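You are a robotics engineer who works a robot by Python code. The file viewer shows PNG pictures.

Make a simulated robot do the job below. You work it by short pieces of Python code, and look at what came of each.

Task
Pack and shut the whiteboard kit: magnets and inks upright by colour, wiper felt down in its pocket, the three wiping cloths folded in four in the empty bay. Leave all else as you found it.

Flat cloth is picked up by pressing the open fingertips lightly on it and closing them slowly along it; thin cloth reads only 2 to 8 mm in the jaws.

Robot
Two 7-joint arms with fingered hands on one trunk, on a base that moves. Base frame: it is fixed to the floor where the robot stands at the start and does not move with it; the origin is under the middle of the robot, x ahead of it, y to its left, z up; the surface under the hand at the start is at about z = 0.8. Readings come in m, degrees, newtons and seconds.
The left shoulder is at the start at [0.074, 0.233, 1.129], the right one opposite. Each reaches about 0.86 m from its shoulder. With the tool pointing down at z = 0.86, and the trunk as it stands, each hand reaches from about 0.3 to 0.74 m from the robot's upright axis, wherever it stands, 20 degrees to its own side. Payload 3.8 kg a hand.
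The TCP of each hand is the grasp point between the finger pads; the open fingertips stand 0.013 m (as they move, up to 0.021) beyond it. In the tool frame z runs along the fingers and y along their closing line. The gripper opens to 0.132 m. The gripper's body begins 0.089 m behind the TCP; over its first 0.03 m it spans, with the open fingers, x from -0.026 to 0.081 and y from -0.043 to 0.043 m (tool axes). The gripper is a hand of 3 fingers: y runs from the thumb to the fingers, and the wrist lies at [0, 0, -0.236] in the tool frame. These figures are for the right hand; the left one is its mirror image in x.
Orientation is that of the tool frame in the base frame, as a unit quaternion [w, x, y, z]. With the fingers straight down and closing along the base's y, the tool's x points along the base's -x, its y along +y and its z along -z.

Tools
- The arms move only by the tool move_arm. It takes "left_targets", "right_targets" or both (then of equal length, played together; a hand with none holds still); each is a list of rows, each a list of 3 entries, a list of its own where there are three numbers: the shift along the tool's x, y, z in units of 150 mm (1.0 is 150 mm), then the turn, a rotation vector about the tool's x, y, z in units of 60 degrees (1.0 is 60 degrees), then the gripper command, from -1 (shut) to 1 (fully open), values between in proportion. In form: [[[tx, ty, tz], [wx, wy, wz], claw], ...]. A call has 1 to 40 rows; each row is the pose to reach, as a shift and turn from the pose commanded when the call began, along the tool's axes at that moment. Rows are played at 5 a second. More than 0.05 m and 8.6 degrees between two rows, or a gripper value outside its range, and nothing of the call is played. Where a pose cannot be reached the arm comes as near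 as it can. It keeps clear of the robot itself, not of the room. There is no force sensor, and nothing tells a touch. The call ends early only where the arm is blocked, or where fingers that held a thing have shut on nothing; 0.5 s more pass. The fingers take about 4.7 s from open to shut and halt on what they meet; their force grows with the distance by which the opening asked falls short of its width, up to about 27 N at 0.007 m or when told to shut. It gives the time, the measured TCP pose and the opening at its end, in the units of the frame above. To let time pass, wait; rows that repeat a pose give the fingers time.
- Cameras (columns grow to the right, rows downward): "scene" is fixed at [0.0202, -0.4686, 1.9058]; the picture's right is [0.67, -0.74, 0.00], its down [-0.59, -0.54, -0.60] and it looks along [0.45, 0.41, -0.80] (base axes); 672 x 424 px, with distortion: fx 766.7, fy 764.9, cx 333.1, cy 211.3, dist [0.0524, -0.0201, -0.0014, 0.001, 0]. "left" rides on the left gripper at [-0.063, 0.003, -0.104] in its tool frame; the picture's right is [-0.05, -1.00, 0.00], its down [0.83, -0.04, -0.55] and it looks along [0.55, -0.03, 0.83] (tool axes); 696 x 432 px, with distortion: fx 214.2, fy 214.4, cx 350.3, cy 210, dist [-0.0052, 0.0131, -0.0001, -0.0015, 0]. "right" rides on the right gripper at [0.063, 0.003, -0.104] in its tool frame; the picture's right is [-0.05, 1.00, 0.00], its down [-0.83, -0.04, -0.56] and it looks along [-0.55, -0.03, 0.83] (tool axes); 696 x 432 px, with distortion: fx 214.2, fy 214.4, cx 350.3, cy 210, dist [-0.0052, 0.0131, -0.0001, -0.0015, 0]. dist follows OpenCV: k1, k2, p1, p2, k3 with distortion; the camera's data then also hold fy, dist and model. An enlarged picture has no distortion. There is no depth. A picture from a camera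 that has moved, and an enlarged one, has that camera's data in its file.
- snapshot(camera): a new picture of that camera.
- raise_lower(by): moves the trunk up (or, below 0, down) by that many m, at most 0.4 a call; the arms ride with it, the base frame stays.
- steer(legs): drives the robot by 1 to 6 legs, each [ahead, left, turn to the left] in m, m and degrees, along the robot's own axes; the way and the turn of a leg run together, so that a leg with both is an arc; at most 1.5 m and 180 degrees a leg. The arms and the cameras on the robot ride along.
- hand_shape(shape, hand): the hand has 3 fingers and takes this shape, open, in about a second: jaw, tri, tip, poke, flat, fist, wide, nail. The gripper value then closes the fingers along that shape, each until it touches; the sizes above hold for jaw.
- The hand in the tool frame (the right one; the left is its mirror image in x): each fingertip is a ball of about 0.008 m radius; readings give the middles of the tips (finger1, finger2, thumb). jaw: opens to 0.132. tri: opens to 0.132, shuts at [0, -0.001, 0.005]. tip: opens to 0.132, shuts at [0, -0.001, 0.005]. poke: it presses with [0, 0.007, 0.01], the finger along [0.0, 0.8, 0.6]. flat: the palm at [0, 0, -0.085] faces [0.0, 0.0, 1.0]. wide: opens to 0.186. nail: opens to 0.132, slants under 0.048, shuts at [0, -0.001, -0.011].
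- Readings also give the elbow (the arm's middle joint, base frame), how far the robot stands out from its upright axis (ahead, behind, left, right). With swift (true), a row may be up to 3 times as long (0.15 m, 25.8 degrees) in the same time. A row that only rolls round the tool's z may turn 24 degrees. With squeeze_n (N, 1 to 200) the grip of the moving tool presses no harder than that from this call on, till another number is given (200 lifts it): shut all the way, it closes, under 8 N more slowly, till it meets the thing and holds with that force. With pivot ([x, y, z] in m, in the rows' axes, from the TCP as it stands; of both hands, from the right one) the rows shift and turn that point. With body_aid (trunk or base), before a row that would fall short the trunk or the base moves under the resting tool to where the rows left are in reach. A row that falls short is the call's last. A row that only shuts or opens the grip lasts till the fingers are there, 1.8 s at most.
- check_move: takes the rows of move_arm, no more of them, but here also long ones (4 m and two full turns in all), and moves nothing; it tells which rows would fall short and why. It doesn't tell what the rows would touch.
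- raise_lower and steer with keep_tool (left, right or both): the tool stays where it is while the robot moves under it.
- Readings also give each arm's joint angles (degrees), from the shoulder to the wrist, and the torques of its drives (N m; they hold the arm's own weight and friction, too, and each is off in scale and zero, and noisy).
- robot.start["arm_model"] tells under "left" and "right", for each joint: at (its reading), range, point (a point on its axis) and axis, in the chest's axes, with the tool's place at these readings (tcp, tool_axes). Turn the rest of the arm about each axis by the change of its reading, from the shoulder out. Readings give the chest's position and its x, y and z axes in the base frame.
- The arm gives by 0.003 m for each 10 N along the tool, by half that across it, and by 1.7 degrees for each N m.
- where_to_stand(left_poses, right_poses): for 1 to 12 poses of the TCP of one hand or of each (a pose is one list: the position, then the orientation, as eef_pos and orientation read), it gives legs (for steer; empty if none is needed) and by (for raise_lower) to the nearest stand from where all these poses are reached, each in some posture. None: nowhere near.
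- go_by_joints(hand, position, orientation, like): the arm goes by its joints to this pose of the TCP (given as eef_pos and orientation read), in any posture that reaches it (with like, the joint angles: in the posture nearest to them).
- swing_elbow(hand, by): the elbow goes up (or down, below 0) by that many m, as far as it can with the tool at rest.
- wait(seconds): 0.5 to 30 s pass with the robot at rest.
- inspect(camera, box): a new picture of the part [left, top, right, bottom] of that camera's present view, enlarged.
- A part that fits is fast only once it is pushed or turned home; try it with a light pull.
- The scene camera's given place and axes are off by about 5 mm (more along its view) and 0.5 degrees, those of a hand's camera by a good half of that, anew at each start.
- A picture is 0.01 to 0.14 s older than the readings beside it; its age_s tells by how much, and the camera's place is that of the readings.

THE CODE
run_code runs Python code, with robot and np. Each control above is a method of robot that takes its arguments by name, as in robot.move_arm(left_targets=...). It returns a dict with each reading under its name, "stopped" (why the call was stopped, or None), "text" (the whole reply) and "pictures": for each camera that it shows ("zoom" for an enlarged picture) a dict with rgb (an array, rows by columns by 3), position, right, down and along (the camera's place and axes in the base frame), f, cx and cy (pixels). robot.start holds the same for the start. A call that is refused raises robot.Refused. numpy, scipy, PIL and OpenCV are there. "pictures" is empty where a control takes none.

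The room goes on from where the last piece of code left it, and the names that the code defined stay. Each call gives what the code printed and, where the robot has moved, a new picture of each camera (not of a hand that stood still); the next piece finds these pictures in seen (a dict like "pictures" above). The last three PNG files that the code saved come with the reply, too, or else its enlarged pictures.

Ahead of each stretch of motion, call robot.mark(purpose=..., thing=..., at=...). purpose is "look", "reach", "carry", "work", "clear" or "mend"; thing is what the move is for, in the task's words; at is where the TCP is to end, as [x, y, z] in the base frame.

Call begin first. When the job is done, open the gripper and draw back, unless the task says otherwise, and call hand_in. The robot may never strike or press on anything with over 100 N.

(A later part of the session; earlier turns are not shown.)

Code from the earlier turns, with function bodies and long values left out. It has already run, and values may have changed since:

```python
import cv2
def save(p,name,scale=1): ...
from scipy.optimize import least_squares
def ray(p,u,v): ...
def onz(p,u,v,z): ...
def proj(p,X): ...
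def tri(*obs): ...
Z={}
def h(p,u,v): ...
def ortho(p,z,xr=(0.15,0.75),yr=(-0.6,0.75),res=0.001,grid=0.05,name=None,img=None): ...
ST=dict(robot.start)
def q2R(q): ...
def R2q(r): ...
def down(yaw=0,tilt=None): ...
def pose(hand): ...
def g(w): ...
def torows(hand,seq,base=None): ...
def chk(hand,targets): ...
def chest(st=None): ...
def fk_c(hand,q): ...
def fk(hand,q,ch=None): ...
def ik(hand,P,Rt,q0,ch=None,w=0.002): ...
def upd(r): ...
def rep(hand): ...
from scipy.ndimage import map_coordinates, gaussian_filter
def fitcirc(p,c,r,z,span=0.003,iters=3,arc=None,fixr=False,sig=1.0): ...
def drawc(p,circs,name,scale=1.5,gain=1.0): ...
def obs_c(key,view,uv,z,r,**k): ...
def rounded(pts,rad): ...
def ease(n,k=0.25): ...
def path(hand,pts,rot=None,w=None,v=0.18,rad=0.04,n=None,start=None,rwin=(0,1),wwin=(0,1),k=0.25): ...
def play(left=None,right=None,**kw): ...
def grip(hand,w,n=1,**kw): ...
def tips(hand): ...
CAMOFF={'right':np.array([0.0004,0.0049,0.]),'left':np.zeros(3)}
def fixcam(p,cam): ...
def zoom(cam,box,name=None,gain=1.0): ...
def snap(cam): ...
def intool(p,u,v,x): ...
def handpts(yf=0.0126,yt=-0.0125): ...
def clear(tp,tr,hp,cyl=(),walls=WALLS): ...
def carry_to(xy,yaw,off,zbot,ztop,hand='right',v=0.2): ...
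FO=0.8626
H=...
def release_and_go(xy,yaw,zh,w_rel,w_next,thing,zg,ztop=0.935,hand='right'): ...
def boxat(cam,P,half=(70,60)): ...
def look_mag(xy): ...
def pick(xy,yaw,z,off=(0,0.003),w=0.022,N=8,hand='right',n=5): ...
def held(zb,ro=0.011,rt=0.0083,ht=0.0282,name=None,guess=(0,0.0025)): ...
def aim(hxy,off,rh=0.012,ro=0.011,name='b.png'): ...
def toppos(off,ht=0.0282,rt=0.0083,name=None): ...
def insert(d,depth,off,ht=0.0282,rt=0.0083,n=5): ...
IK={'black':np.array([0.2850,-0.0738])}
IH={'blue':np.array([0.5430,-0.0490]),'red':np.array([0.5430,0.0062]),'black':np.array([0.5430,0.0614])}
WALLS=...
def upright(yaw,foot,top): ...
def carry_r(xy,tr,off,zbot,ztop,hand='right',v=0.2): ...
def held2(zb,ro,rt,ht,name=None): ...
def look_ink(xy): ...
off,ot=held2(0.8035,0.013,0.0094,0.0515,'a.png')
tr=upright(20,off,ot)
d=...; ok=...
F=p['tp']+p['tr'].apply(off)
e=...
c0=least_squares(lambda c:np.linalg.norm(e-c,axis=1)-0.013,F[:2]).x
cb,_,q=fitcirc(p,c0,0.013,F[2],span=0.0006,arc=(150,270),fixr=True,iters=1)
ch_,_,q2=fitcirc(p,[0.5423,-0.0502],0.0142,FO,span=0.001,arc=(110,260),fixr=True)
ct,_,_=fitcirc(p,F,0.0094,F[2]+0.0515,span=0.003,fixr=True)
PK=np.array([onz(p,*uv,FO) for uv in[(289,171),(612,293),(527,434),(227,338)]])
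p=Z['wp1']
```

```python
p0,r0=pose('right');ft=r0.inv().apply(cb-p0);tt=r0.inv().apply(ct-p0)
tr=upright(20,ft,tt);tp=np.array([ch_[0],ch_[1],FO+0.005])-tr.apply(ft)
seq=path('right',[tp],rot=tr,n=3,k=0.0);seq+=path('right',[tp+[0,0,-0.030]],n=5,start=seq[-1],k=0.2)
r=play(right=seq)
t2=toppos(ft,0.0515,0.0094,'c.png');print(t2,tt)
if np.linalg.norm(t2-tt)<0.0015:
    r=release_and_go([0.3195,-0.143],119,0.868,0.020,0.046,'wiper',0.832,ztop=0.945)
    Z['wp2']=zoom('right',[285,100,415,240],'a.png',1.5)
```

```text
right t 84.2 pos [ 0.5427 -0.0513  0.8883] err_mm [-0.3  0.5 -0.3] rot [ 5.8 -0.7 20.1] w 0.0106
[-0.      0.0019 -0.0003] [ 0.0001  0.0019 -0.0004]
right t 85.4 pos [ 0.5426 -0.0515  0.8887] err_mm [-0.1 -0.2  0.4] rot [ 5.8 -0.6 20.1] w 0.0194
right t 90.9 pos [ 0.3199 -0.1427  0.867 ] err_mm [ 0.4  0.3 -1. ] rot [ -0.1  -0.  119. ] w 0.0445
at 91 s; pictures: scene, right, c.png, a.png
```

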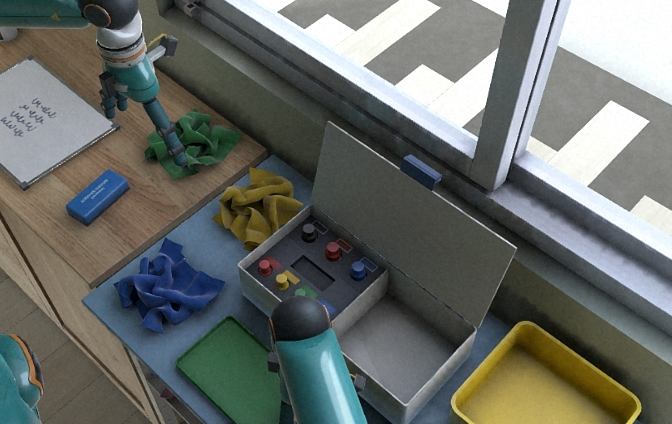

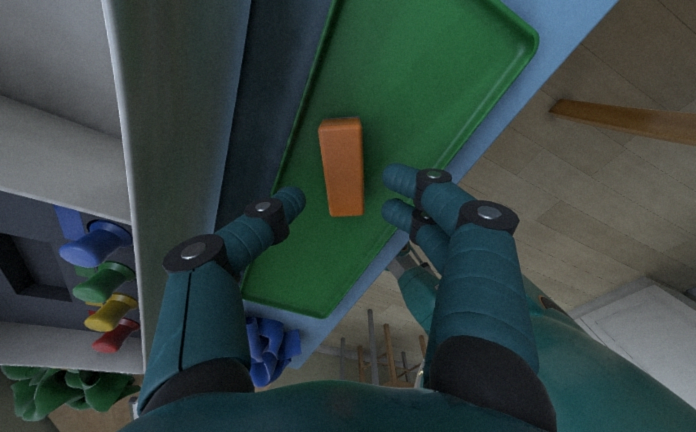

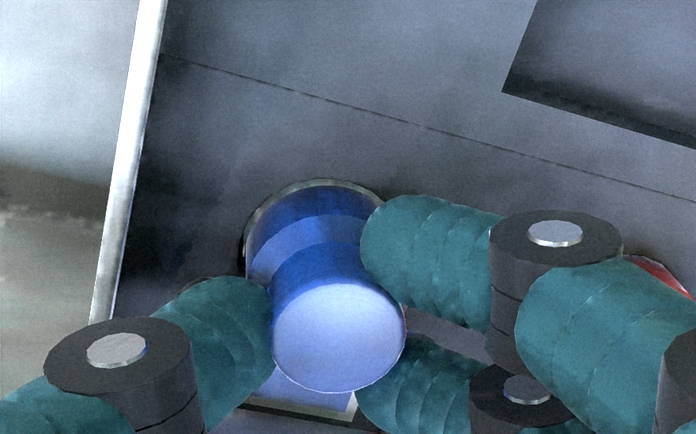

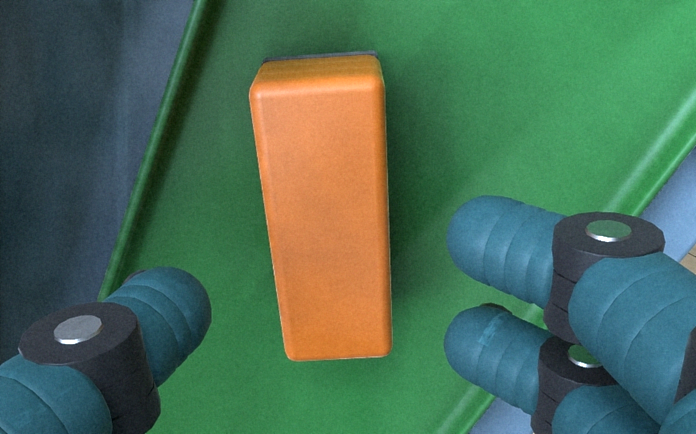

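```python
p=Z['wp2']
for z in(0.830,0.832,0.834):
    C=np.array([onz(p,*uv,z) for uv in[(249,86),(385,80),(392.5,357),(287,361)]]);print(z,C[:,:2].round(4).tolist(),C.mean(0),np.linalg.norm(C[0]-C[1]),np.linalg.norm(C[1]-C[2]))
print('felt',[onz(p,*uv,0.8035) for uv in[(266,55),(378,50)]])
print(tri((p,385,80),(Z['wp1'],128,253)),tri((p,392.5,357),(Z['wp1'],600,90)),tri((p,287,361),(Z['wp1'],584,258)))
C=np.array([onz(p,*uv,0.832) for uv in[(249,86),(385,80),(392.5,357),(287,361)]])
dv=(C[2]+C[3]-C[0]-C[1]);print(np.degrees(np.arctan2(dv[1],dv[0])))
```

```text
0.83 [[0.3477, -0.1656], [0.3234, -0.1788], [0.2897, -0.1191], [0.3138, -0.1058]] [ 0.3187 -0.1423  0.83  ] 0.027672063168152277 0.06855938679553711
0.832 [[0.3477, -0.1661], [0.3237, -0.1791], [0.2905, -0.1203], [0.3142, -0.1072]] [ 0.319  -0.1432  0.832 ] 0.02728037311609509 0.06758894850115445
0.834 [[0.3476, -0.1667], [0.324, -0.1795], [0.2913, -0.1214], [0.3147, -0.1086]] [ 0.3194 -0.144   0.834 ] 0.026888683064037945 0.06661851020677177
felt [array([ 0.3475, -0.1669,  0.8035]), array([ 0.3243, -0.1795,  0.8035])]
(array([ 0.3243, -0.1799,  0.8348]), [0.0003, 0.0003]) (array([ 0.2911, -0.1213,  0.833 ]), [0.0004, 0.0004]) (array([ 0.3144, -0.1078,  0.8325]), [0.0002, 0.0002])
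119.48961844860392
at 91 s; pictures: none, as the robot has not moved
```

```python
r=pick([0.3193,-0.1437],119.4,0.8325,off=(0,0.0),w=0.036,N=10)
Z['wp3']=zoom('right',[285,100,415,260],'a.png',1.5)
offw=pose('right')[1].inv().apply(np.array([0.3193,-0.1437,0.8035])-pose('right')[0]);print(offw)
if 0.02<ST['right_width']<0.032:
    robot.mark(purpose='carry',thing='wiper',at=[0.4927,0.005,0.885])
    r=carry_to([0.4922,0.0053],90,offw,FO+0.024,0.95)
    Z['wp4']=zoom('right',[275,90,425,260],'b.png',1.7)
```

```text
right t 93.2 pos [ 0.3189 -0.1435  0.8329] err_mm [-0.4  0.2  0.4] rot [ -0.1  -0.  119.5] w 0.024
[[0.012, 0.0212, 0.005], [-0.0123, 0.0213, 0.0053], [-0.0002, -0.0206, 0.0044]]
[ 0.0003 -0.0002  0.0294]
right t 96.0 pos [0.4926 0.0057 0.9157] err_mm [ 0.6  0.1 -0.3] rot [ 0.1 -0.1 89.7] w 0.0243
at 96 s; pictures: scene, right, a.png, b.png
```

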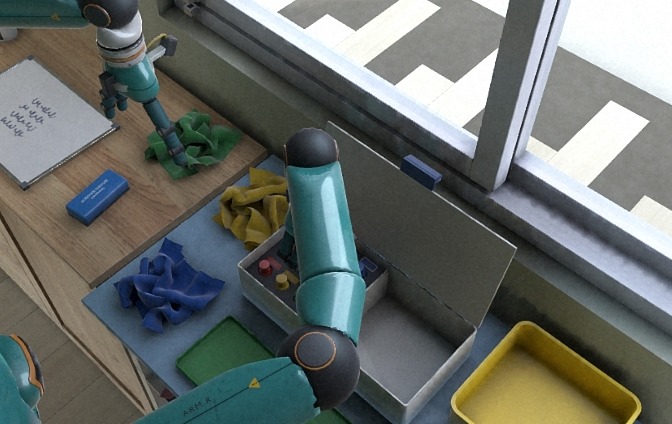

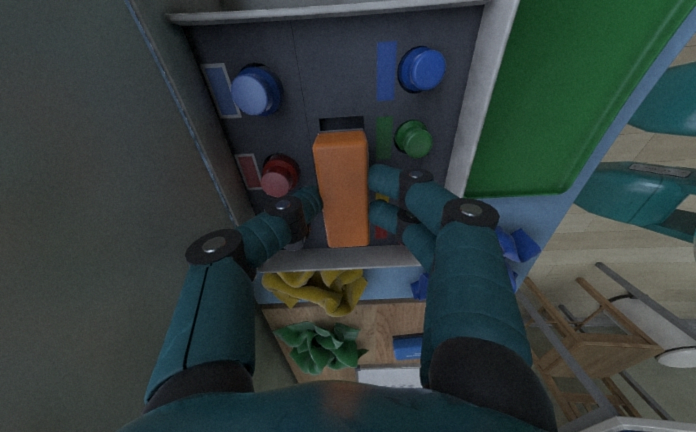

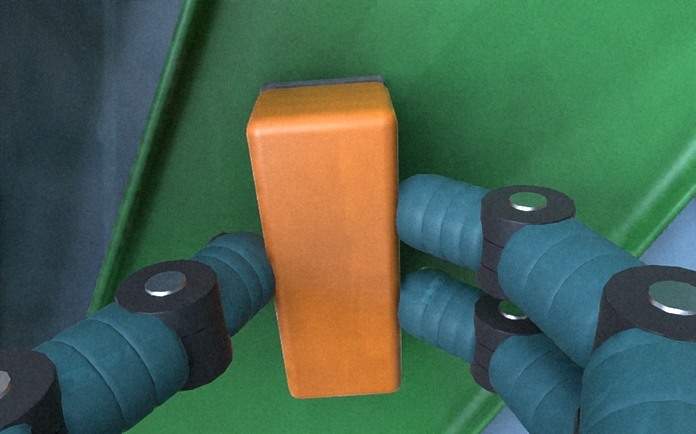

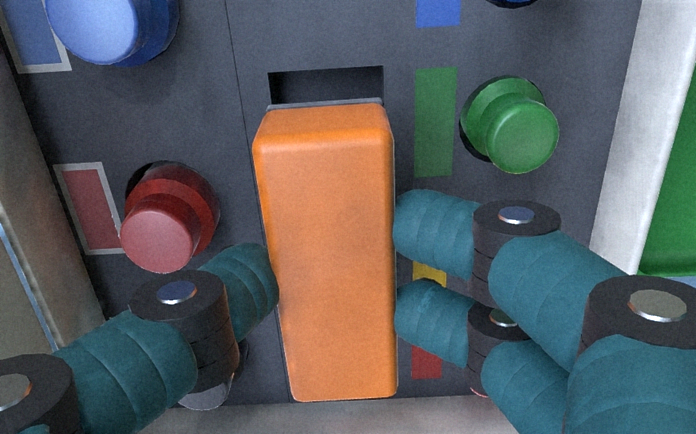

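```python
p=Z['wp4'];zf=p['tp'][2]-0.0294
A=np.array([onz(p,*uv,FO) for uv in[(268,72),(383.5,65.5)]]);B=np.array([onz(p,*uv,zf) for uv in[(267,104),(381,97.5)]])
print(A,B)
C=np.array([onz(p,*uv,zf+0.030) for uv in[(252,143),(392,137),(397.5,398),(292,402)]]);print(C,C.mean(0))
dv=(C[2]+C[3]-C[0]-C[1]);print(np.degrees(np.arctan2(dv[1],dv[0])))
cyl=[(H[k],0.0085,FO+0.0185) for k in H]+[(IH[k],0.0095,FO+0.022) for k in IH]
hp=handpts(0.0212+0.004,-0.0206-0.004)
for dep in(0.004,0.006,0.008,0.01): print(dep,clear(np.array([0.4925,0.005,FO-dep+0.0294]),down(90),hp,cyl,WALLS))
```

```text
[[ 0.5073 -0.031   0.8626]
 [ 0.4763 -0.0308  0.8626]] [[ 0.505  -0.0283  0.8863]
 [ 0.4782 -0.0282  0.8863]]
[[ 0.5041 -0.0283  0.9163]
 [ 0.4776 -0.028   0.9163]
 [ 0.477   0.039   0.9163]
 [ 0.5042  0.0388  0.9163]] [0.4907 0.0054 0.9163]
90.22165760840778
0.004 0.004397969552940289
0.006 0.003173518613420438
0.008 0.002003202903941941
0.01 0.0008837936600490683
at 96 s; pictures: none, as the robot has not moved
```

```python
p0,r0=pose('right')
r=play(right=path('right',[[p0[0]+0.0003,p0[1]-0.0002,FO-0.007+0.0294]],n=6))
Z['wp5']=zoom('right',[275,90,425,260],'a.png',1.7)
a=Z['wp4']['rgb'][130:400,240:410].astype(float);b=Z['wp5']['rgb'][130:400,240:410].astype(float)
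m=lambda x:(x[...,0]>x[...,2]*1.5)
print((m(a)^m(b)).mean())
if (m(a)^m(b)).mean()<0.05:
    robot.mark(purpose='clear',thing='wiper',at=[0.49,0.005,0.93])
    grip('right',0.033)
    Z['wp6']=zoom('right',[275,90,425,260],'b.png',1.7)
```

```text
right t 97.6 pos [0.4927 0.005  0.8854] err_mm [-0.2 -0.5  0.4] rot [ 0.1 -0.1 89.7] w 0.0243
0.0049891067538126365
right t 98.7 pos [0.4927 0.0051 0.8856] err_mm [0.  0.1 0.2] rot [ 0.1 -0.1 89.7] w 0.0311
at 99 s; pictures: scene, right, a.png, b.png
```

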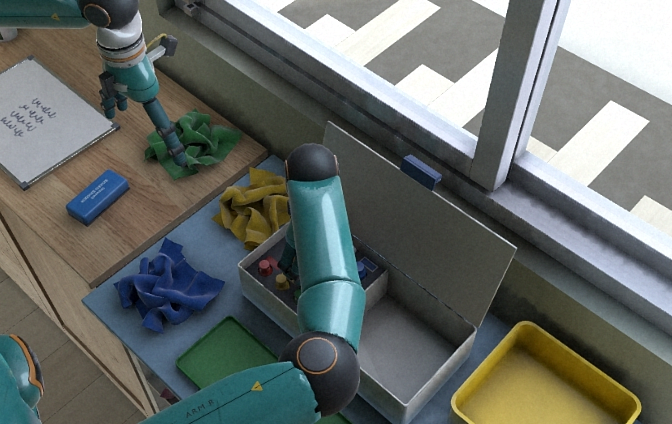

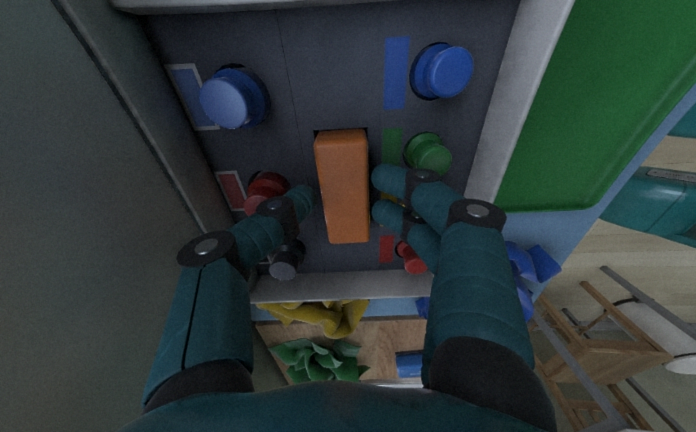

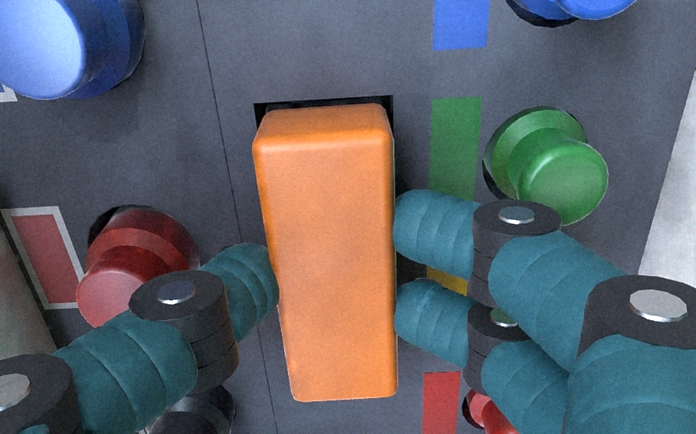

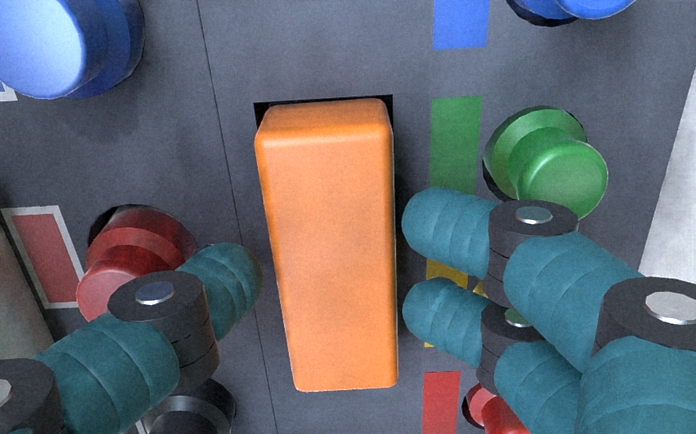

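```python
Z['cb_s']=zoom('scene',[100,230,240,340],'a.png',1.8)
Z['cb_l']=zoom('left',[325,105,455,215],'b.png',1.6)
Z['cg_s']=zoom('scene',[135,100,255,190],'c.png',1.8)
```

```text
at 99 s; pictures: a.png, b.png, c.png
```

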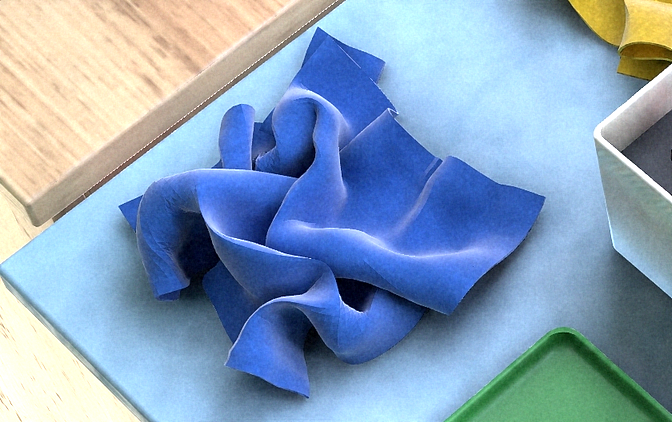

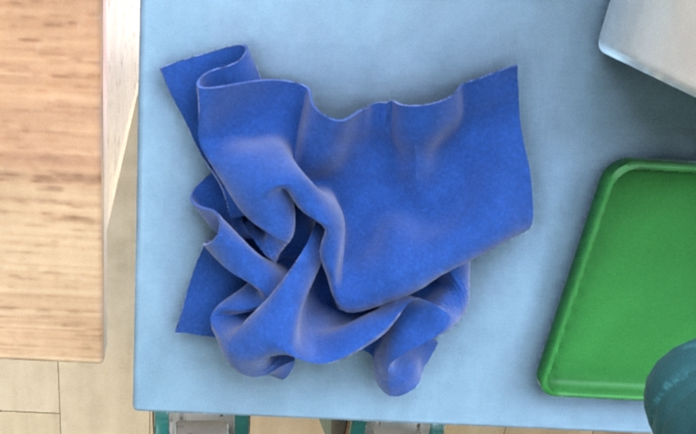

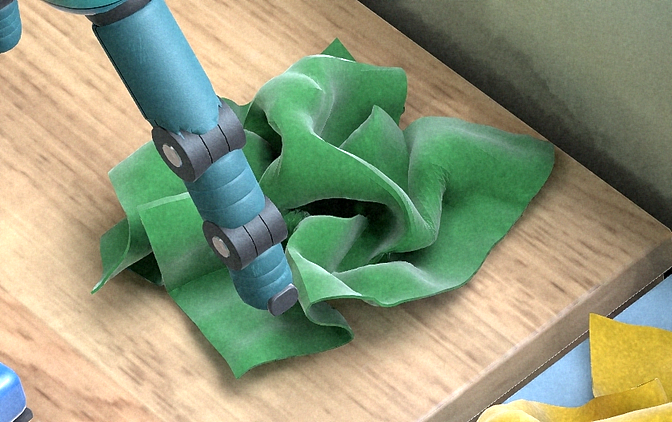

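```python
p=zoom('left',[170,140,260,240]);T=tips('left');print(ST['left_fingertips'],proj(p,T))
def drawtips(p,hand,name,gain=2.0):
    im=cv2.resize(np.clip(p['rgb']*gain,0,255).astype(np.uint8),None,fx=1.5,fy=1.5,interpolation=cv2.INTER_CUBIC)
    T=tips(hand)
    for t,(u,v) in zip(T,proj(p,T)):
        cv2.circle(im,(int(u*1.5),int(v*1.5)),int(1.5*p['f']*0.008/((t-p['position'])@p['along'])),(255,255,0),1)
    save(im,name)
drawtips(p,'left','a.png');pl1=p
p=zoom('left',[440,165,540,245]);drawtips(p,'left','b.png');pl2=p;print(proj(p,T))
a,b=Z['cb_s'],Z['cb_l']
for k,(ua,ub) in dict(FR=((545,197),(517,66)),FL=((319,27),(162,68)),NL=((119,207),(177,331)),NR=((309,397),(438,342)),fold=((384,62),(246,46)),kink=((443,160),(390,103)),tab=((2,266),(134,406)),wood=((33,215),(104,358))).items():
    print(k,tri((a,*ua),(b,*ub)))
```

```text
[[-0.0112, 0.0741, 0.0048], [0.0124, 0.0739, 0.0053], [0.0003, -0.0745, 0.004]] [[ 347.5405  135.9713]
 [ 401.0092  292.4573]
 [1484.542   270.0933]]
[[-1140.8673    34.6929]
 [-1074.2238   229.7377]
 [  276.2968   201.8632]]
FR (array([0.3999, 0.1271, 0.8091]), [0.0032, 0.0032])
FL (array([0.3927, 0.2718, 0.8087]), [0.0038, 0.0038])
NL (array([0.2716, 0.2613, 0.8109]), [0.0036, 0.0036])
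NR (array([0.2682, 0.131 , 0.8048]), [0.0033, 0.0033])
fold (array([0.4017, 0.238 , 0.8035]), [0.0035, 0.0035])
kink (array([0.3829, 0.1759, 0.8077]), [0.0036, 0.0036])
tab (array([0.221 , 0.2819, 0.8015]), [0.0042, 0.0042])
wood (array([0.2467, 0.2975, 0.7958]), [0.0048, 0.0048])
at 99 s; pictures: a.png, b.png
```

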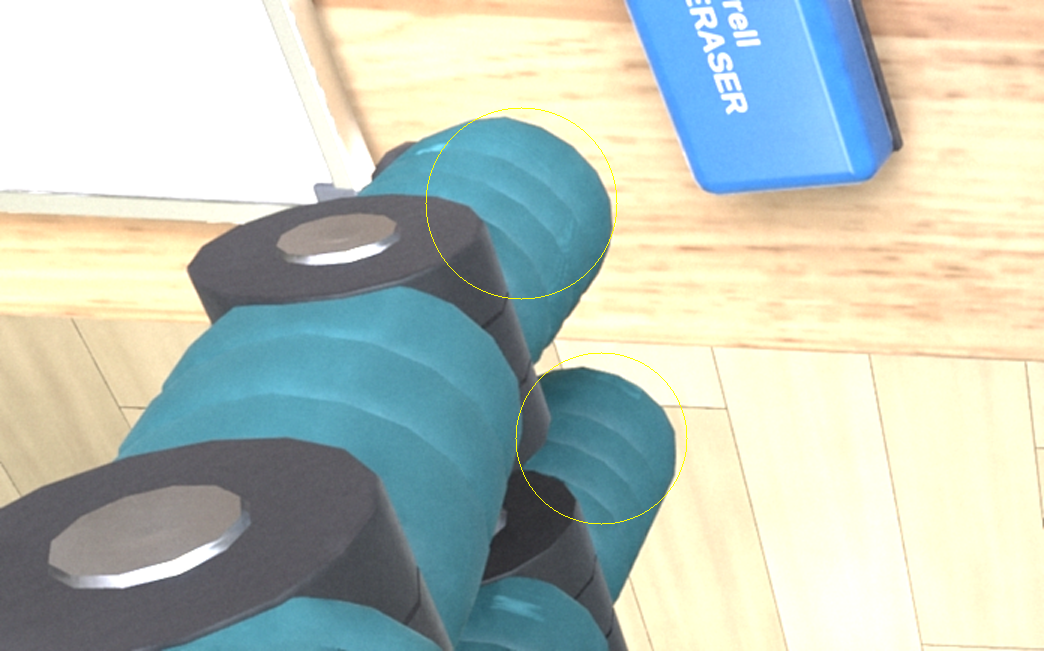

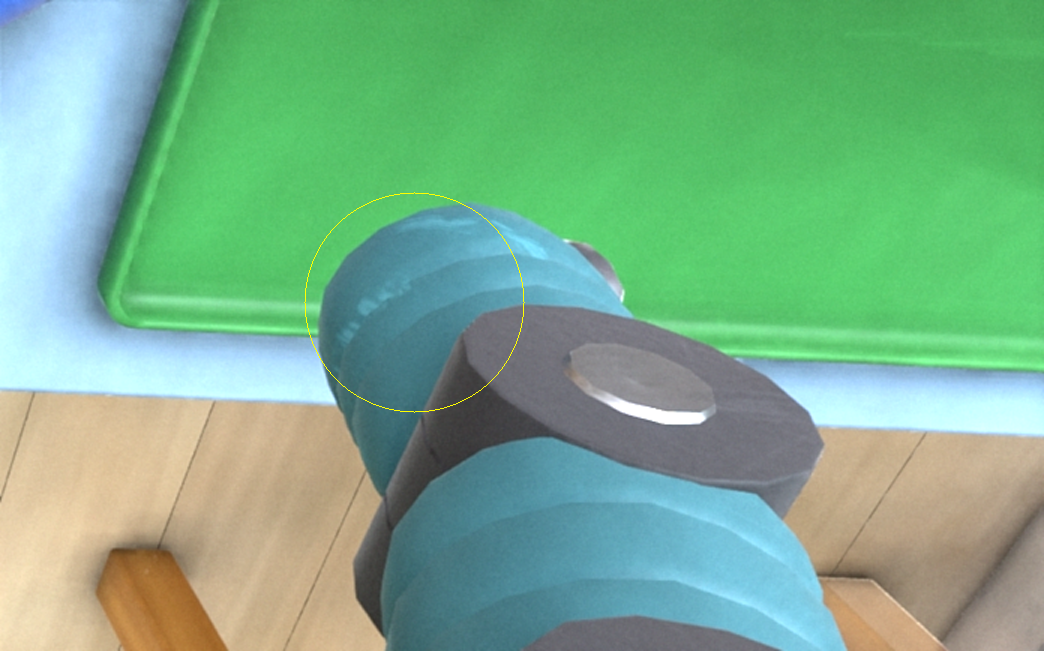

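```python
SCOFF=np.array([0.0045,0.002,0.])
_fix0=fixcam
def fixcam(p,cam):
    p=dict(p)
    if cam=='scene': p['position']=np.array(p['position'])+SCOFF
    elif cam in CAMOFF:
        tp,tr=pose(cam);p['position']=np.array(p['position'])+tr.apply(CAMOFF[cam]);p['tp']=tp;p['tr']=tr
    return p
cp,cR=chest();b0=np.array(ST['robot x, y, heading'][:2])
for base in ([-0.08,0.23],):
  ch=(cp+[*(np.array(base)-b0),0],cR)
  for hd,P,yaw in [('right',[0.39,0.135,0.81],90),('left',[0.385,0.265,0.81],90),('right',[0.27,0.125,0.81],90),('left',[0.27,0.35,0.81],90),('right',[0.27,0.125,1.10],90),('left',[0.27,0.35,1.10],90),('right',[0.35,0.125,1.12],90),('left',[0.33,0.35,0.81],0),('left',[0.33,0.125,0.82],0),('right',[0.49,-0.17,0.83],90),('right',[0.49,-0.17,1.03],90),('left',[0.62,0.48,0.81],90),('right',[0.51,0.37,0.81],90),('right',[0.61,0.17,0.81],90),('left',[0.61,0.27,0.81],90)]:
        q,e,a=ik(hd,np.array(P),down(yaw),[115,50,-75,90,-75,85,60],ch)
        print('  ',hd,P,yaw,np.round(q),round(e,3),round(a,1),fk(hd,q,ch)[2][3])
```

```text
right [0.39, 0.135, 0.81] 90 [103.  51. -85. 104. -93.  76.  76.] 0.0 0.0 [ 0.2907 -0.1378  1.1183]
   left [0.385, 0.265, 0.81] 90 [105.  43. -86. 100. -92.  77.  80.] 0.0 0.0 [0.3082 0.5457 1.1145]
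   right [0.27, 0.125, 0.81] 90 [  99.   56.  -84.  130. -100.   79.   97.] 0.0 0.0 [ 0.2756 -0.1675  1.1084]
   left [0.27, 0.35, 0.81] 90 [  98.   60.  -84.  132. -101.   78.   95.] 0.0 0.0 [0.2653 0.6417 1.1117]
   right [0.27, 0.125, 1.1] 90 [133.  65. -69. 119. -56.  98.  87.] 0.0 0.0 [ 0.231  -0.1661  1.2803]
   left [0.27, 0.35, 1.1] 90 [132.  69. -68. 120. -55.  98.  85.] 0.0 0.0 [0.222  0.6389 1.2763]
   right [0.35, 0.125, 1.12] 90 [132.  60. -71. 101. -61. 103.  74.] 0.0 0.0 [ 0.2484 -0.1439  1.2738]
   left [0.33, 0.35, 0.81] 0 [103.  59. -88. 120. -96.  74.  -6.] 0.0 0.0 [0.2719 0.6311 1.1301]
   left [0.33, 0.125, 0.82] 0 [112.  21. -86.  90. -90.  78.   3.] 0.0 0.0 [0.3158 0.4173 1.1173]
   right [0.49, -0.17, 0.83] 90 [ 95.  75. -83.  76. -82.  76.  21.] 0.0 0.0 [ 0.21   -0.2487  1.136 ]
   right [0.49, -0.17, 1.03] 90 [114.  78. -77.  71. -78. 100.  19.] 0.0 0.0 [ 0.2047 -0.2383  1.208 ]
   left [0.62, 0.48, 0.81] 90 [103.  29. -83.  11. -81.  81.   4.] 0.003 1.0 [0.3164 0.4728 1.0827]
   right [0.51, 0.37, 0.81] 90 [114.  -8. -86.  11. -81.  79.  42.] 0.009 2.9 [0.2541 0.1827 1.0845]
   right [0.61, 0.17, 0.81] 90 [108.  11. -86.  11. -80.  79.  22.] 0.009 3.1 [0.3034 0.0815 1.0836]
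   left [0.61, 0.27, 0.81] 90 [109.  10. -84.  11. -82.  78.  23.] 0.011 3.7 [0.3019 0.3669 1.0837]
at 99 s; pictures: none, as the robot has not moved
```

```python
robot.mark(purpose='reach',thing='blue wiping cloth',at=[0.39,0.135,0.81])
p0,_=pose('right')
a=path('right',[[p0[0],p0[1],0.95],[0.345,0.035,0.955]],rot=down(90),w=0.045,n=17,wwin=(0.4,1))
b=path('left',[[0.335,0.195,0.955]],rot=down(90),w=0.045,n=17,k=0.2)
r=play(left=b,right=a)
r=upd(robot.steer(legs=[[0.05,0.09,0]]));print(ST['robot x, y, heading']);rep('left');rep('right')
Z['cb_r']=zoom('right',boxat('right',[0.34,0.2,0.81],(110,75)),'a.png',1.8)
Z['cb_l2']=zoom('left',boxat('left',[0.34,0.2,0.81],(110,75)),'b.png',1.8)
```

```text
left t 102.5 pos [0.3352 0.1952 0.9546] err_mm [ 0.2  0.2 -0.4] rot [-0. -0. 90.] w 0.0417
right t 102.5 pos [0.3445 0.0339 0.955 ] err_mm [-0.5 -1.1  0. ] rot [ 0.1 -0.  90.2] w 0.044
[-0.0503, 0.2216, -0.2]
left t 104.2 pos [0.3856 0.2829 0.9545] rot [-0. -0. 90.] w 0.0451 q [123.9, 54.2, -85.9, 110.3, -73.9, 81.6, 80.9]
right t 104.2 pos [0.3956 0.1218 0.9547] rot [ 0.1 -0.  90.2] w 0.044 q [109.4, 57.1, -68.9, 110.9, -80.6, 93.4, 78.6]
at 104 s; pictures: scene, right, left, a.png, b.png
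```

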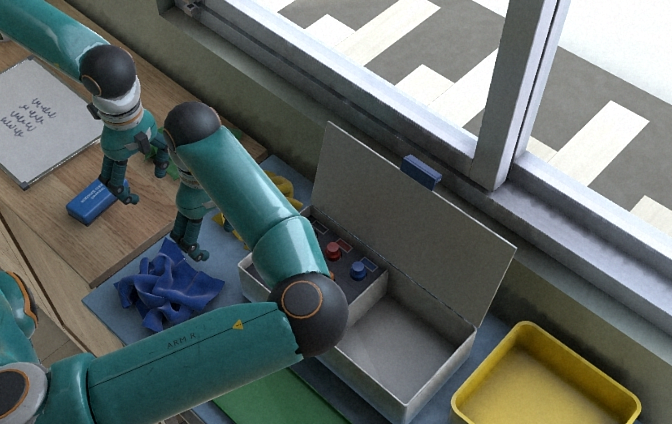

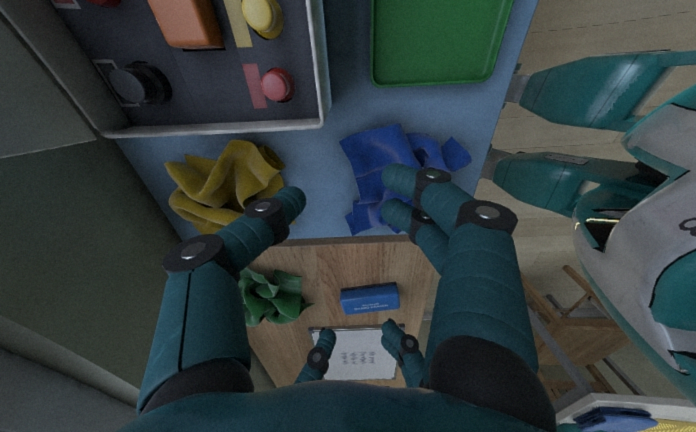

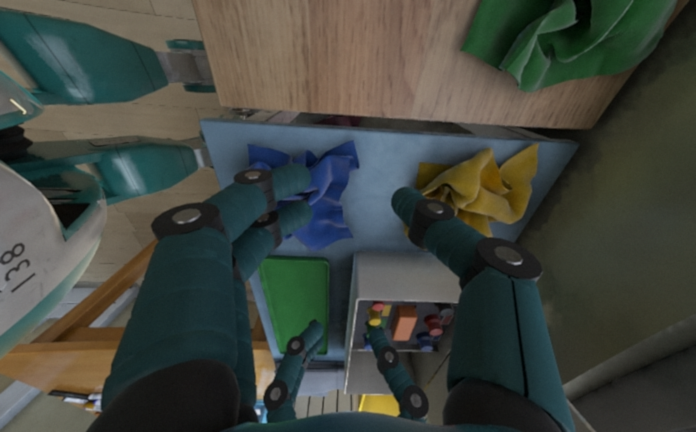

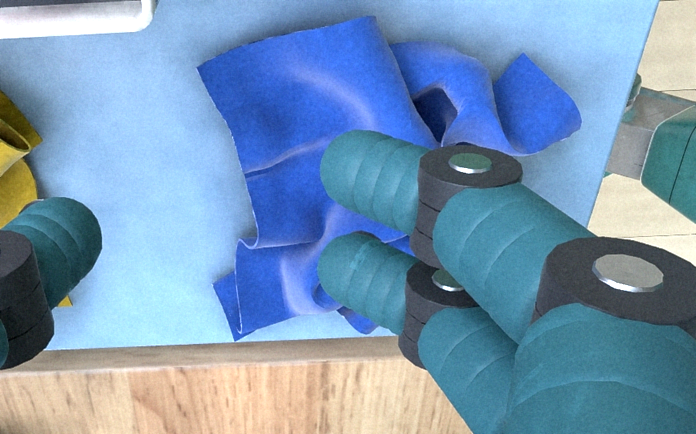

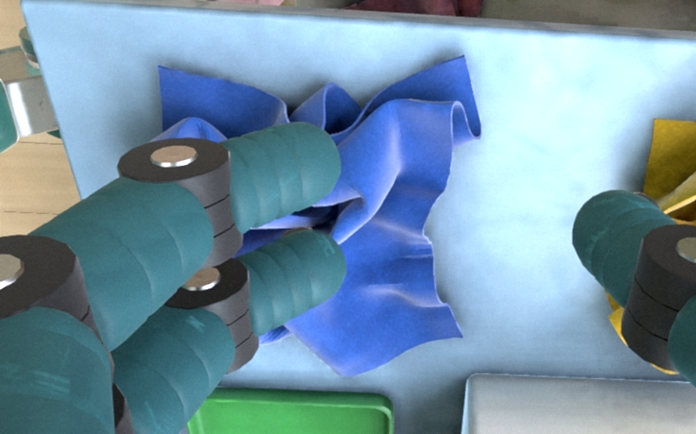

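```python
def fitball(p,c,arc):
    # fit the outline of a fingertip ball; returns its centre pixel and pixel radius
    img=np.stack([gaussian_filter(np.sqrt(p['rgb'][...,i].astype(float)),1) for i in range(3)],-1)
    c=np.array(c,float);th=np.radians(np.linspace(*arc,40))
    for sp in(10,5,3):
        ds=np.linspace(-sp,sp,41);U=c[0]+np.outer(np.cos(th),c[2]+ds);V=c[1]+np.outer(np.sin(th),c[2]+ds)
        vals=np.stack([map_coordinates(img[...,i],[V,U],order=1) for i in range(3)],-1)
        j=np.linalg.norm(vals[:,2:]-vals[:,:-2],axis=-1).argmax(1)+1;E=np.stack([U[np.arange(40),j],V[np.arange(40),j]],1)
        c[:2]=least_squares(lambda v:np.linalg.norm(E-v,axis=1)-c[2],c[:2],loss='cauchy').x
    return c
for hd,key,gs in(('left','cb_l2',[((297,166),(-110,70)),((309,266),(-110,70)),((612,231),(130,280))]),('right','cb_r',[((362,172),(110,290)),((355,269),(110,290)),((62,237),(-100,50))])):
    p=Z[key];T=tips(hd);U=proj(p,T);print(hd,ST[hd+'_fingertips'])
    for t,u,(g0,arc) in zip(T,U,gs):
        dz=(t-p['position'])@p['along'];c=fitball(p,[*g0,p['f']*0.008/dz],arc);print('  ',u,c,'mm',((c[:2]-u)/p['f']*dz*1000).round(1))
a=fixcam(Z['cb_s'],'scene');b=Z['cb_l2'];c=Z['cb_r'];b0=Z['cb_l']
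print('FR',tri((a,545,197),(b,462,337),(c,197,67)),tri((a,545,197),(c,197,67)),tri((b,462,337),(b0,517,66)))
print('FL',tri((a,319,27),(b,463,56),(c,236,341)),tri((b,463,56),(b0,162,68)))
print('NL',tri((a,119,207),(b,160,66)),tri((b,160,66),(b0,177,331)))
print('NR',tri((a,309,397),(c,524,53)))
print('tab',tri((a,2,266),(b,20,2)),tri((b,20,2),(b0,134,406)))
Z['tab_l']=zoom('left',[180,90,260,150],'a.png',1.5);Z['tab_r']=zoom('right',[350,30,520,130],'b.png',1.5)
```

```text
left [[-0.0114, 0.0302, 0.0052], [0.0118, 0.0298, 0.0053], [-0.0005, -0.0312, 0.0043]]
   [302.5223 159.1028] [298.7419 163.3585  41.8114] mm [-0.7  0.8]
   [313.7    259.4619] [307.9859 266.372   37.6952] mm [-1.2  1.5]
   [610.6987 224.7849] [610.8725 232.1936  39.4469] mm [0.  1.5]
right [[0.0115, 0.0306, 0.0063], [-0.0118, 0.0298, 0.0052], [0.0006, -0.0315, 0.0042]]
   [360.2809 172.6785] [360.6624 169.8507  41.0884] mm [ 0.1 -0.6]
   [350.3172 274.6047] [354.6743 269.0248  37.3716] mm [ 0.9 -1.2]
   [ 53.4905 240.1353] [ 62.6863 237.7435  39.1209] mm [ 1.9 -0.5]
FR (array([0.4027, 0.1278, 0.8091]), [0.0043, 0.0057, 0.0015]) (array([0.4045, 0.1253, 0.8149]), [0.0011, 0.0011]) (array([0.3971, 0.1284, 0.8078]), [0.0001, 0.0001])
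FL (array([0.3947, 0.2735, 0.8067]), [0.0059, 0.006, 0.0002]) (array([0.3889, 0.2745, 0.8038]), [0.0002, 0.0002])
NL (array([0.2737, 0.2637, 0.811 ]), [0.0056, 0.0056]) (array([0.2648, 0.2638, 0.8029]), [0.0002, 0.0002])
NR (array([0.2744, 0.129 , 0.8077]), [0.0, 0.0])
tab (array([0.2228, 0.283 , 0.8046]), [0.0064, 0.0064]) (array([0.2141, 0.2853, 0.7982]), [0.001, 0.001])
at 104 s; pictures: a.png, b.png
```

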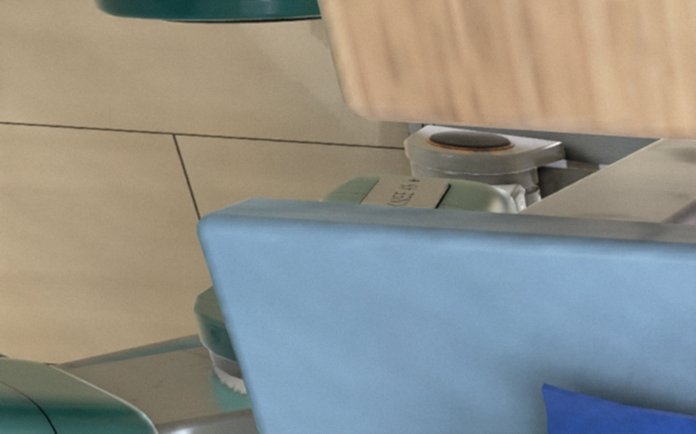

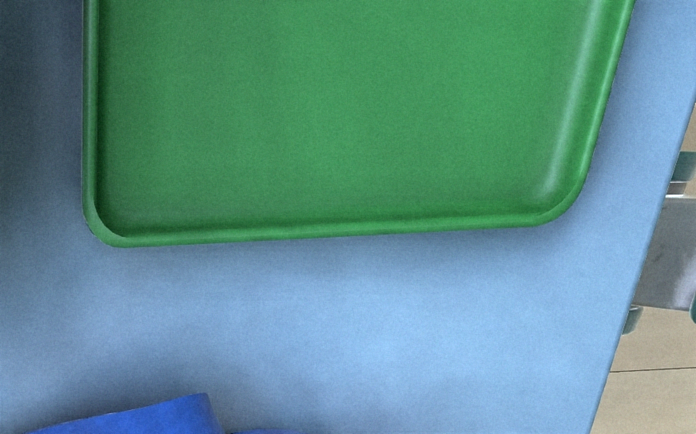

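```python
CAMOFF['left']=np.array([0.0012,-0.0006,0.])
pr=zoom('right',[290,305,430,385]);pl=zoom('left',[270,305,420,395])
def drawother(p,hand,name,gain=2.0):
    im=cv2.resize(np.clip(p['rgb']*gain,0,255).astype(np.uint8),None,fx=1.5,fy=1.5,interpolation=cv2.INTER_CUBIC)
    T=tips(hand);print(proj(p,T))
    for t,(u,v) in zip(T,proj(p,T)):
        cv2.circle(im,(int(u*1.5),int(v*1.5)),int(1.5*p['f']*0.008/((t-p['position'])@p['along'])),(255,255,0),1)
    save(im,name)
drawother(pr,'left','a.png');drawother(pl,'right','b.png')
```

```text
[[510.15   193.7024]
 [515.2789 134.9705]
 [211.5336 179.6418]]
[[238.3649 168.3862]
 [238.8118 118.5814]
 [524.0487 160.0139]]
at 104 s; pictures: a.png, b.png
```

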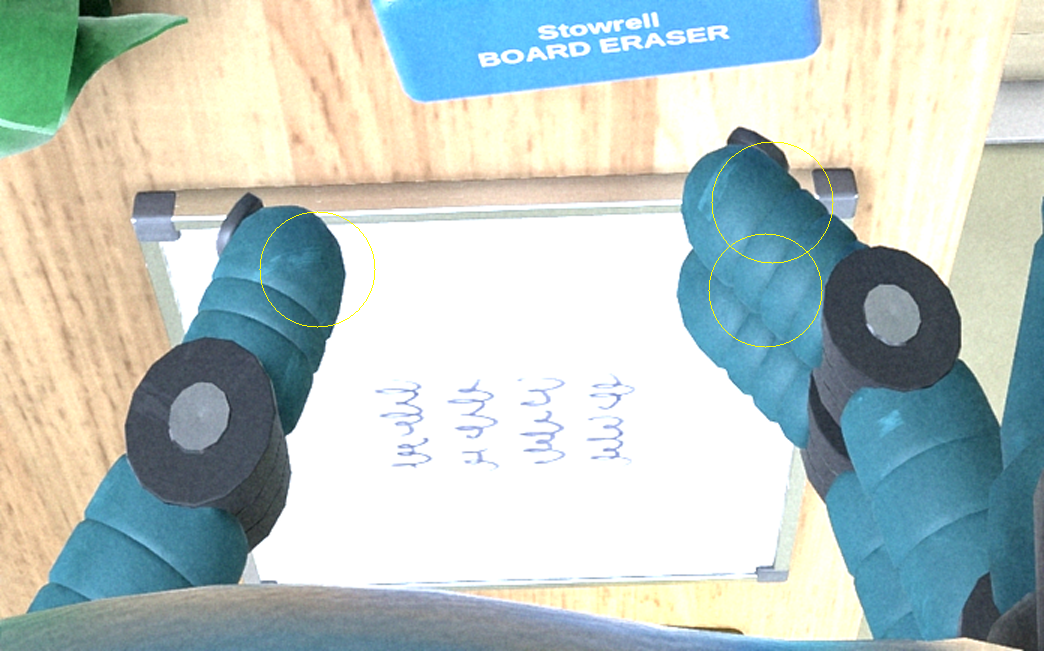

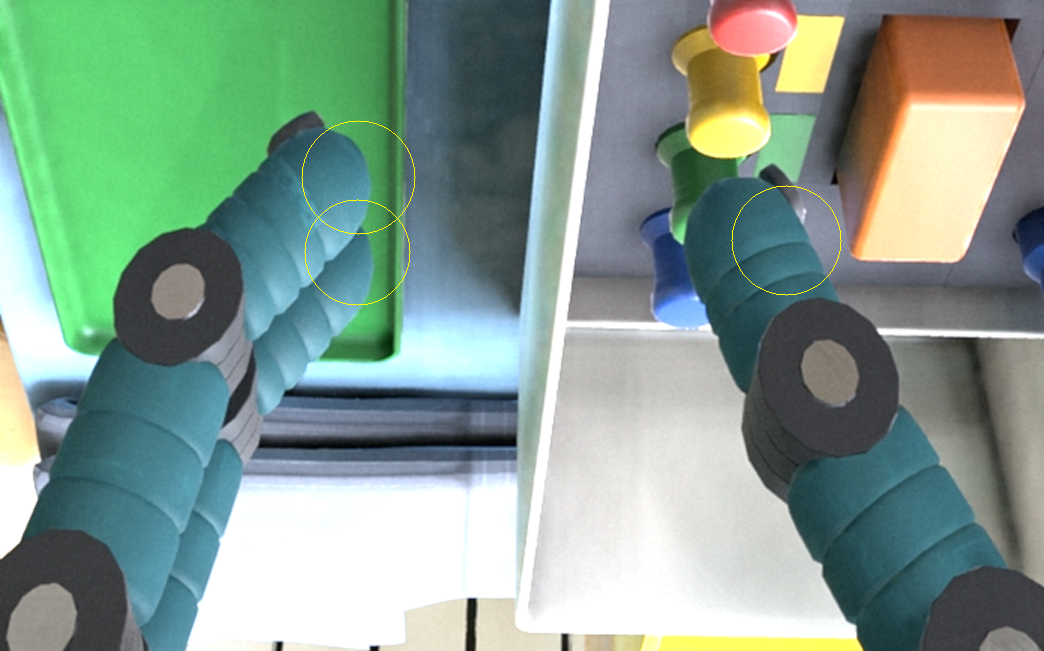

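```python
LOFF={'left':np.array([0.006,-0.001,0.001]),'right':np.zeros(3)}
def pose(hand): return np.array(ST[hand+'_eef_pos'],float)+LOFF[hand], q2R(ST[hand+'_orientation'])
def fixcam(p,cam):
    p=dict(p)
    if cam=='scene': p['position']=np.array(p['position'])+SCOFF
    elif cam in CAMOFF:
        tp,tr=pose(cam);p['position']=np.array(p['position'])+tr.apply(CAMOFF[cam])+LOFF[cam];p['tp']=tp;p['tr']=tr
    return p
r=play(right=path('right',[[0.390,0.140,0.86],[0.390,0.140,0.8135]],rot=down(90),w=0.030,v=0.14))
print(ST['right_fingertips'],ST['right_joint torques'])
Z['g1']=zoom('right',[270,110,430,260],'a.png',1.8)
Z['g1l']=zoom('left',boxat('left',[0.39,0.14,0.815],(50,35)),'b.png',1.8)
```

```text
right t 106.1 pos [0.3895 0.1398 0.8143] err_mm [-0.5 -0.2  0.8] rot [-0.   0.1 90.3] w 0.0315
[[0.0115, 0.0214, 0.0047], [-0.0124, 0.0233, 0.0048], [0.0004, -0.023, 0.0046]] [14.33, 4.51, 5.45, 1.16, -0.04, -0.19, -0.01]
at 106 s; pictures: scene, right, a.png, b.png
```

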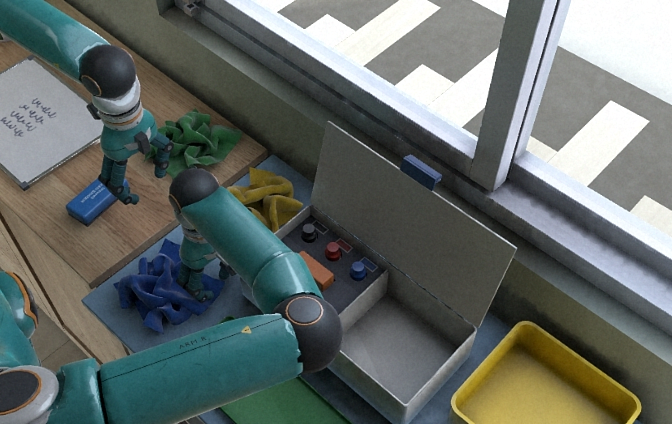

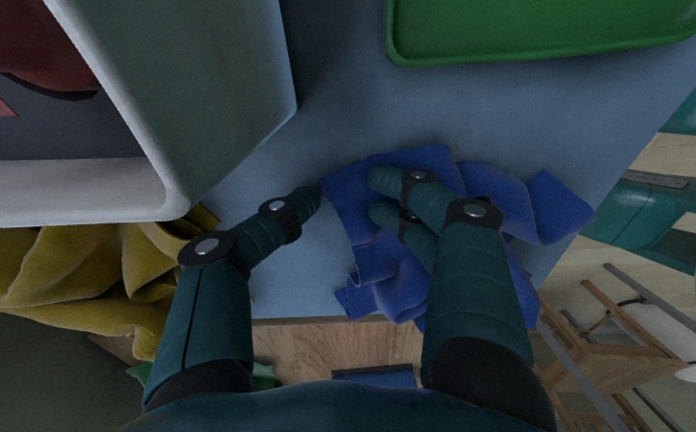

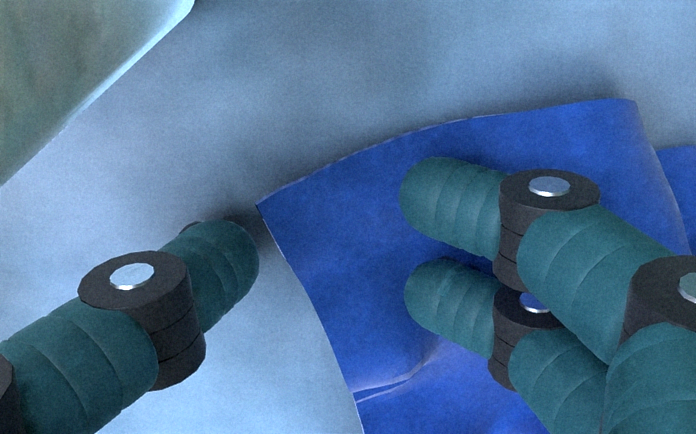

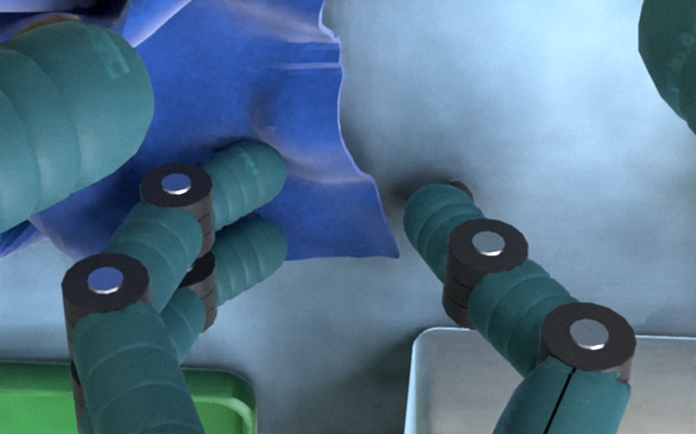

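```python
robot.mark(purpose='work',thing='blue wiping cloth',at=[0.39,0.14,0.813])
p0,r0=pose('right');t=p0+[0,0,-0.001]
seq=[(t,r0,g(w)) for w in np.linspace(0.026,0.006,6)]+[(t,r0,-1)]
r=play(right=seq,squeeze_n=20)
print(ST['right_fingertips'],ST['right_joint torques'])
Z['g2']=zoom('right',[290,120,410,240],'a.png',1.8)
Z['g2l']=zoom('left',boxat('left',[0.39,0.14,0.815],(50,35)),'b.png',1.8)
```

```text
right t 108.4 pos [0.3892 0.1397 0.8124] err_mm [-0.3 -0.1 -0.9] rot [-0.   0.1 90.3] w 0.0019
[[0.0125, 0.0033, 0.0024], [-0.0121, 0.0032, 0.0029], [-0.0004, -0.0022, 0.0004]] [15.35, 4.61, 5.96, 0.87, 0.07, 0.01, -0.09]
at 108 s; pictures: scene, right, a.png, b.png
```

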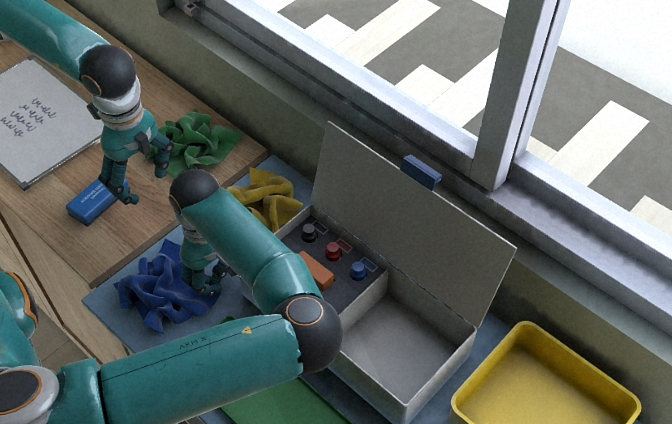

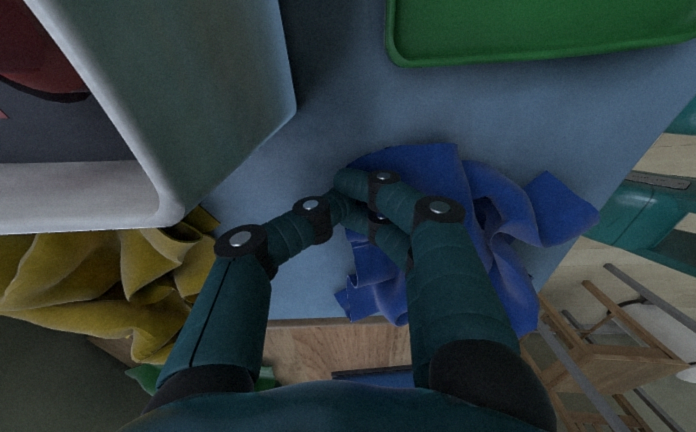

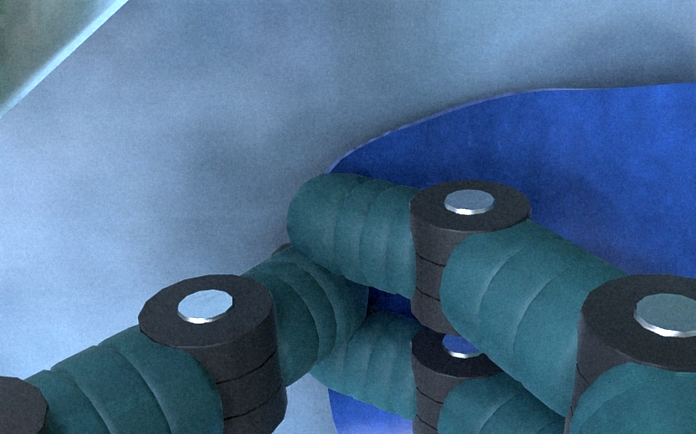

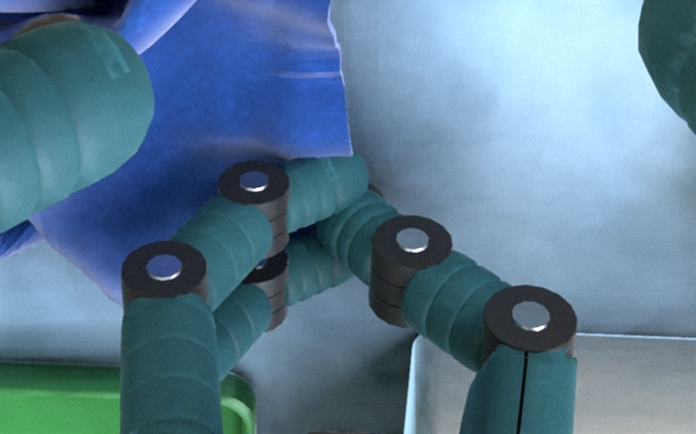

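```python
Z['g2s']=zoom('scene',[150,235,260,315],'a.png',2.0)
Z['g2r']=zoom('right',[310,140,390,250],'b.png',2.5)
print(tips('right'))
# table height from the right camera's own views: the table's front edge and the box's foot
f=snap('right');save(np.clip(f['rgb']*1.8,0,255).astype(np.uint8),'c.png',2)
```

```text
[[0.386  0.1272 0.81  ]
 [0.3859 0.1518 0.8095]
 [0.3914 0.1401 0.812 ]]
at 108 s; pictures: a.png, b.png, c.png
```

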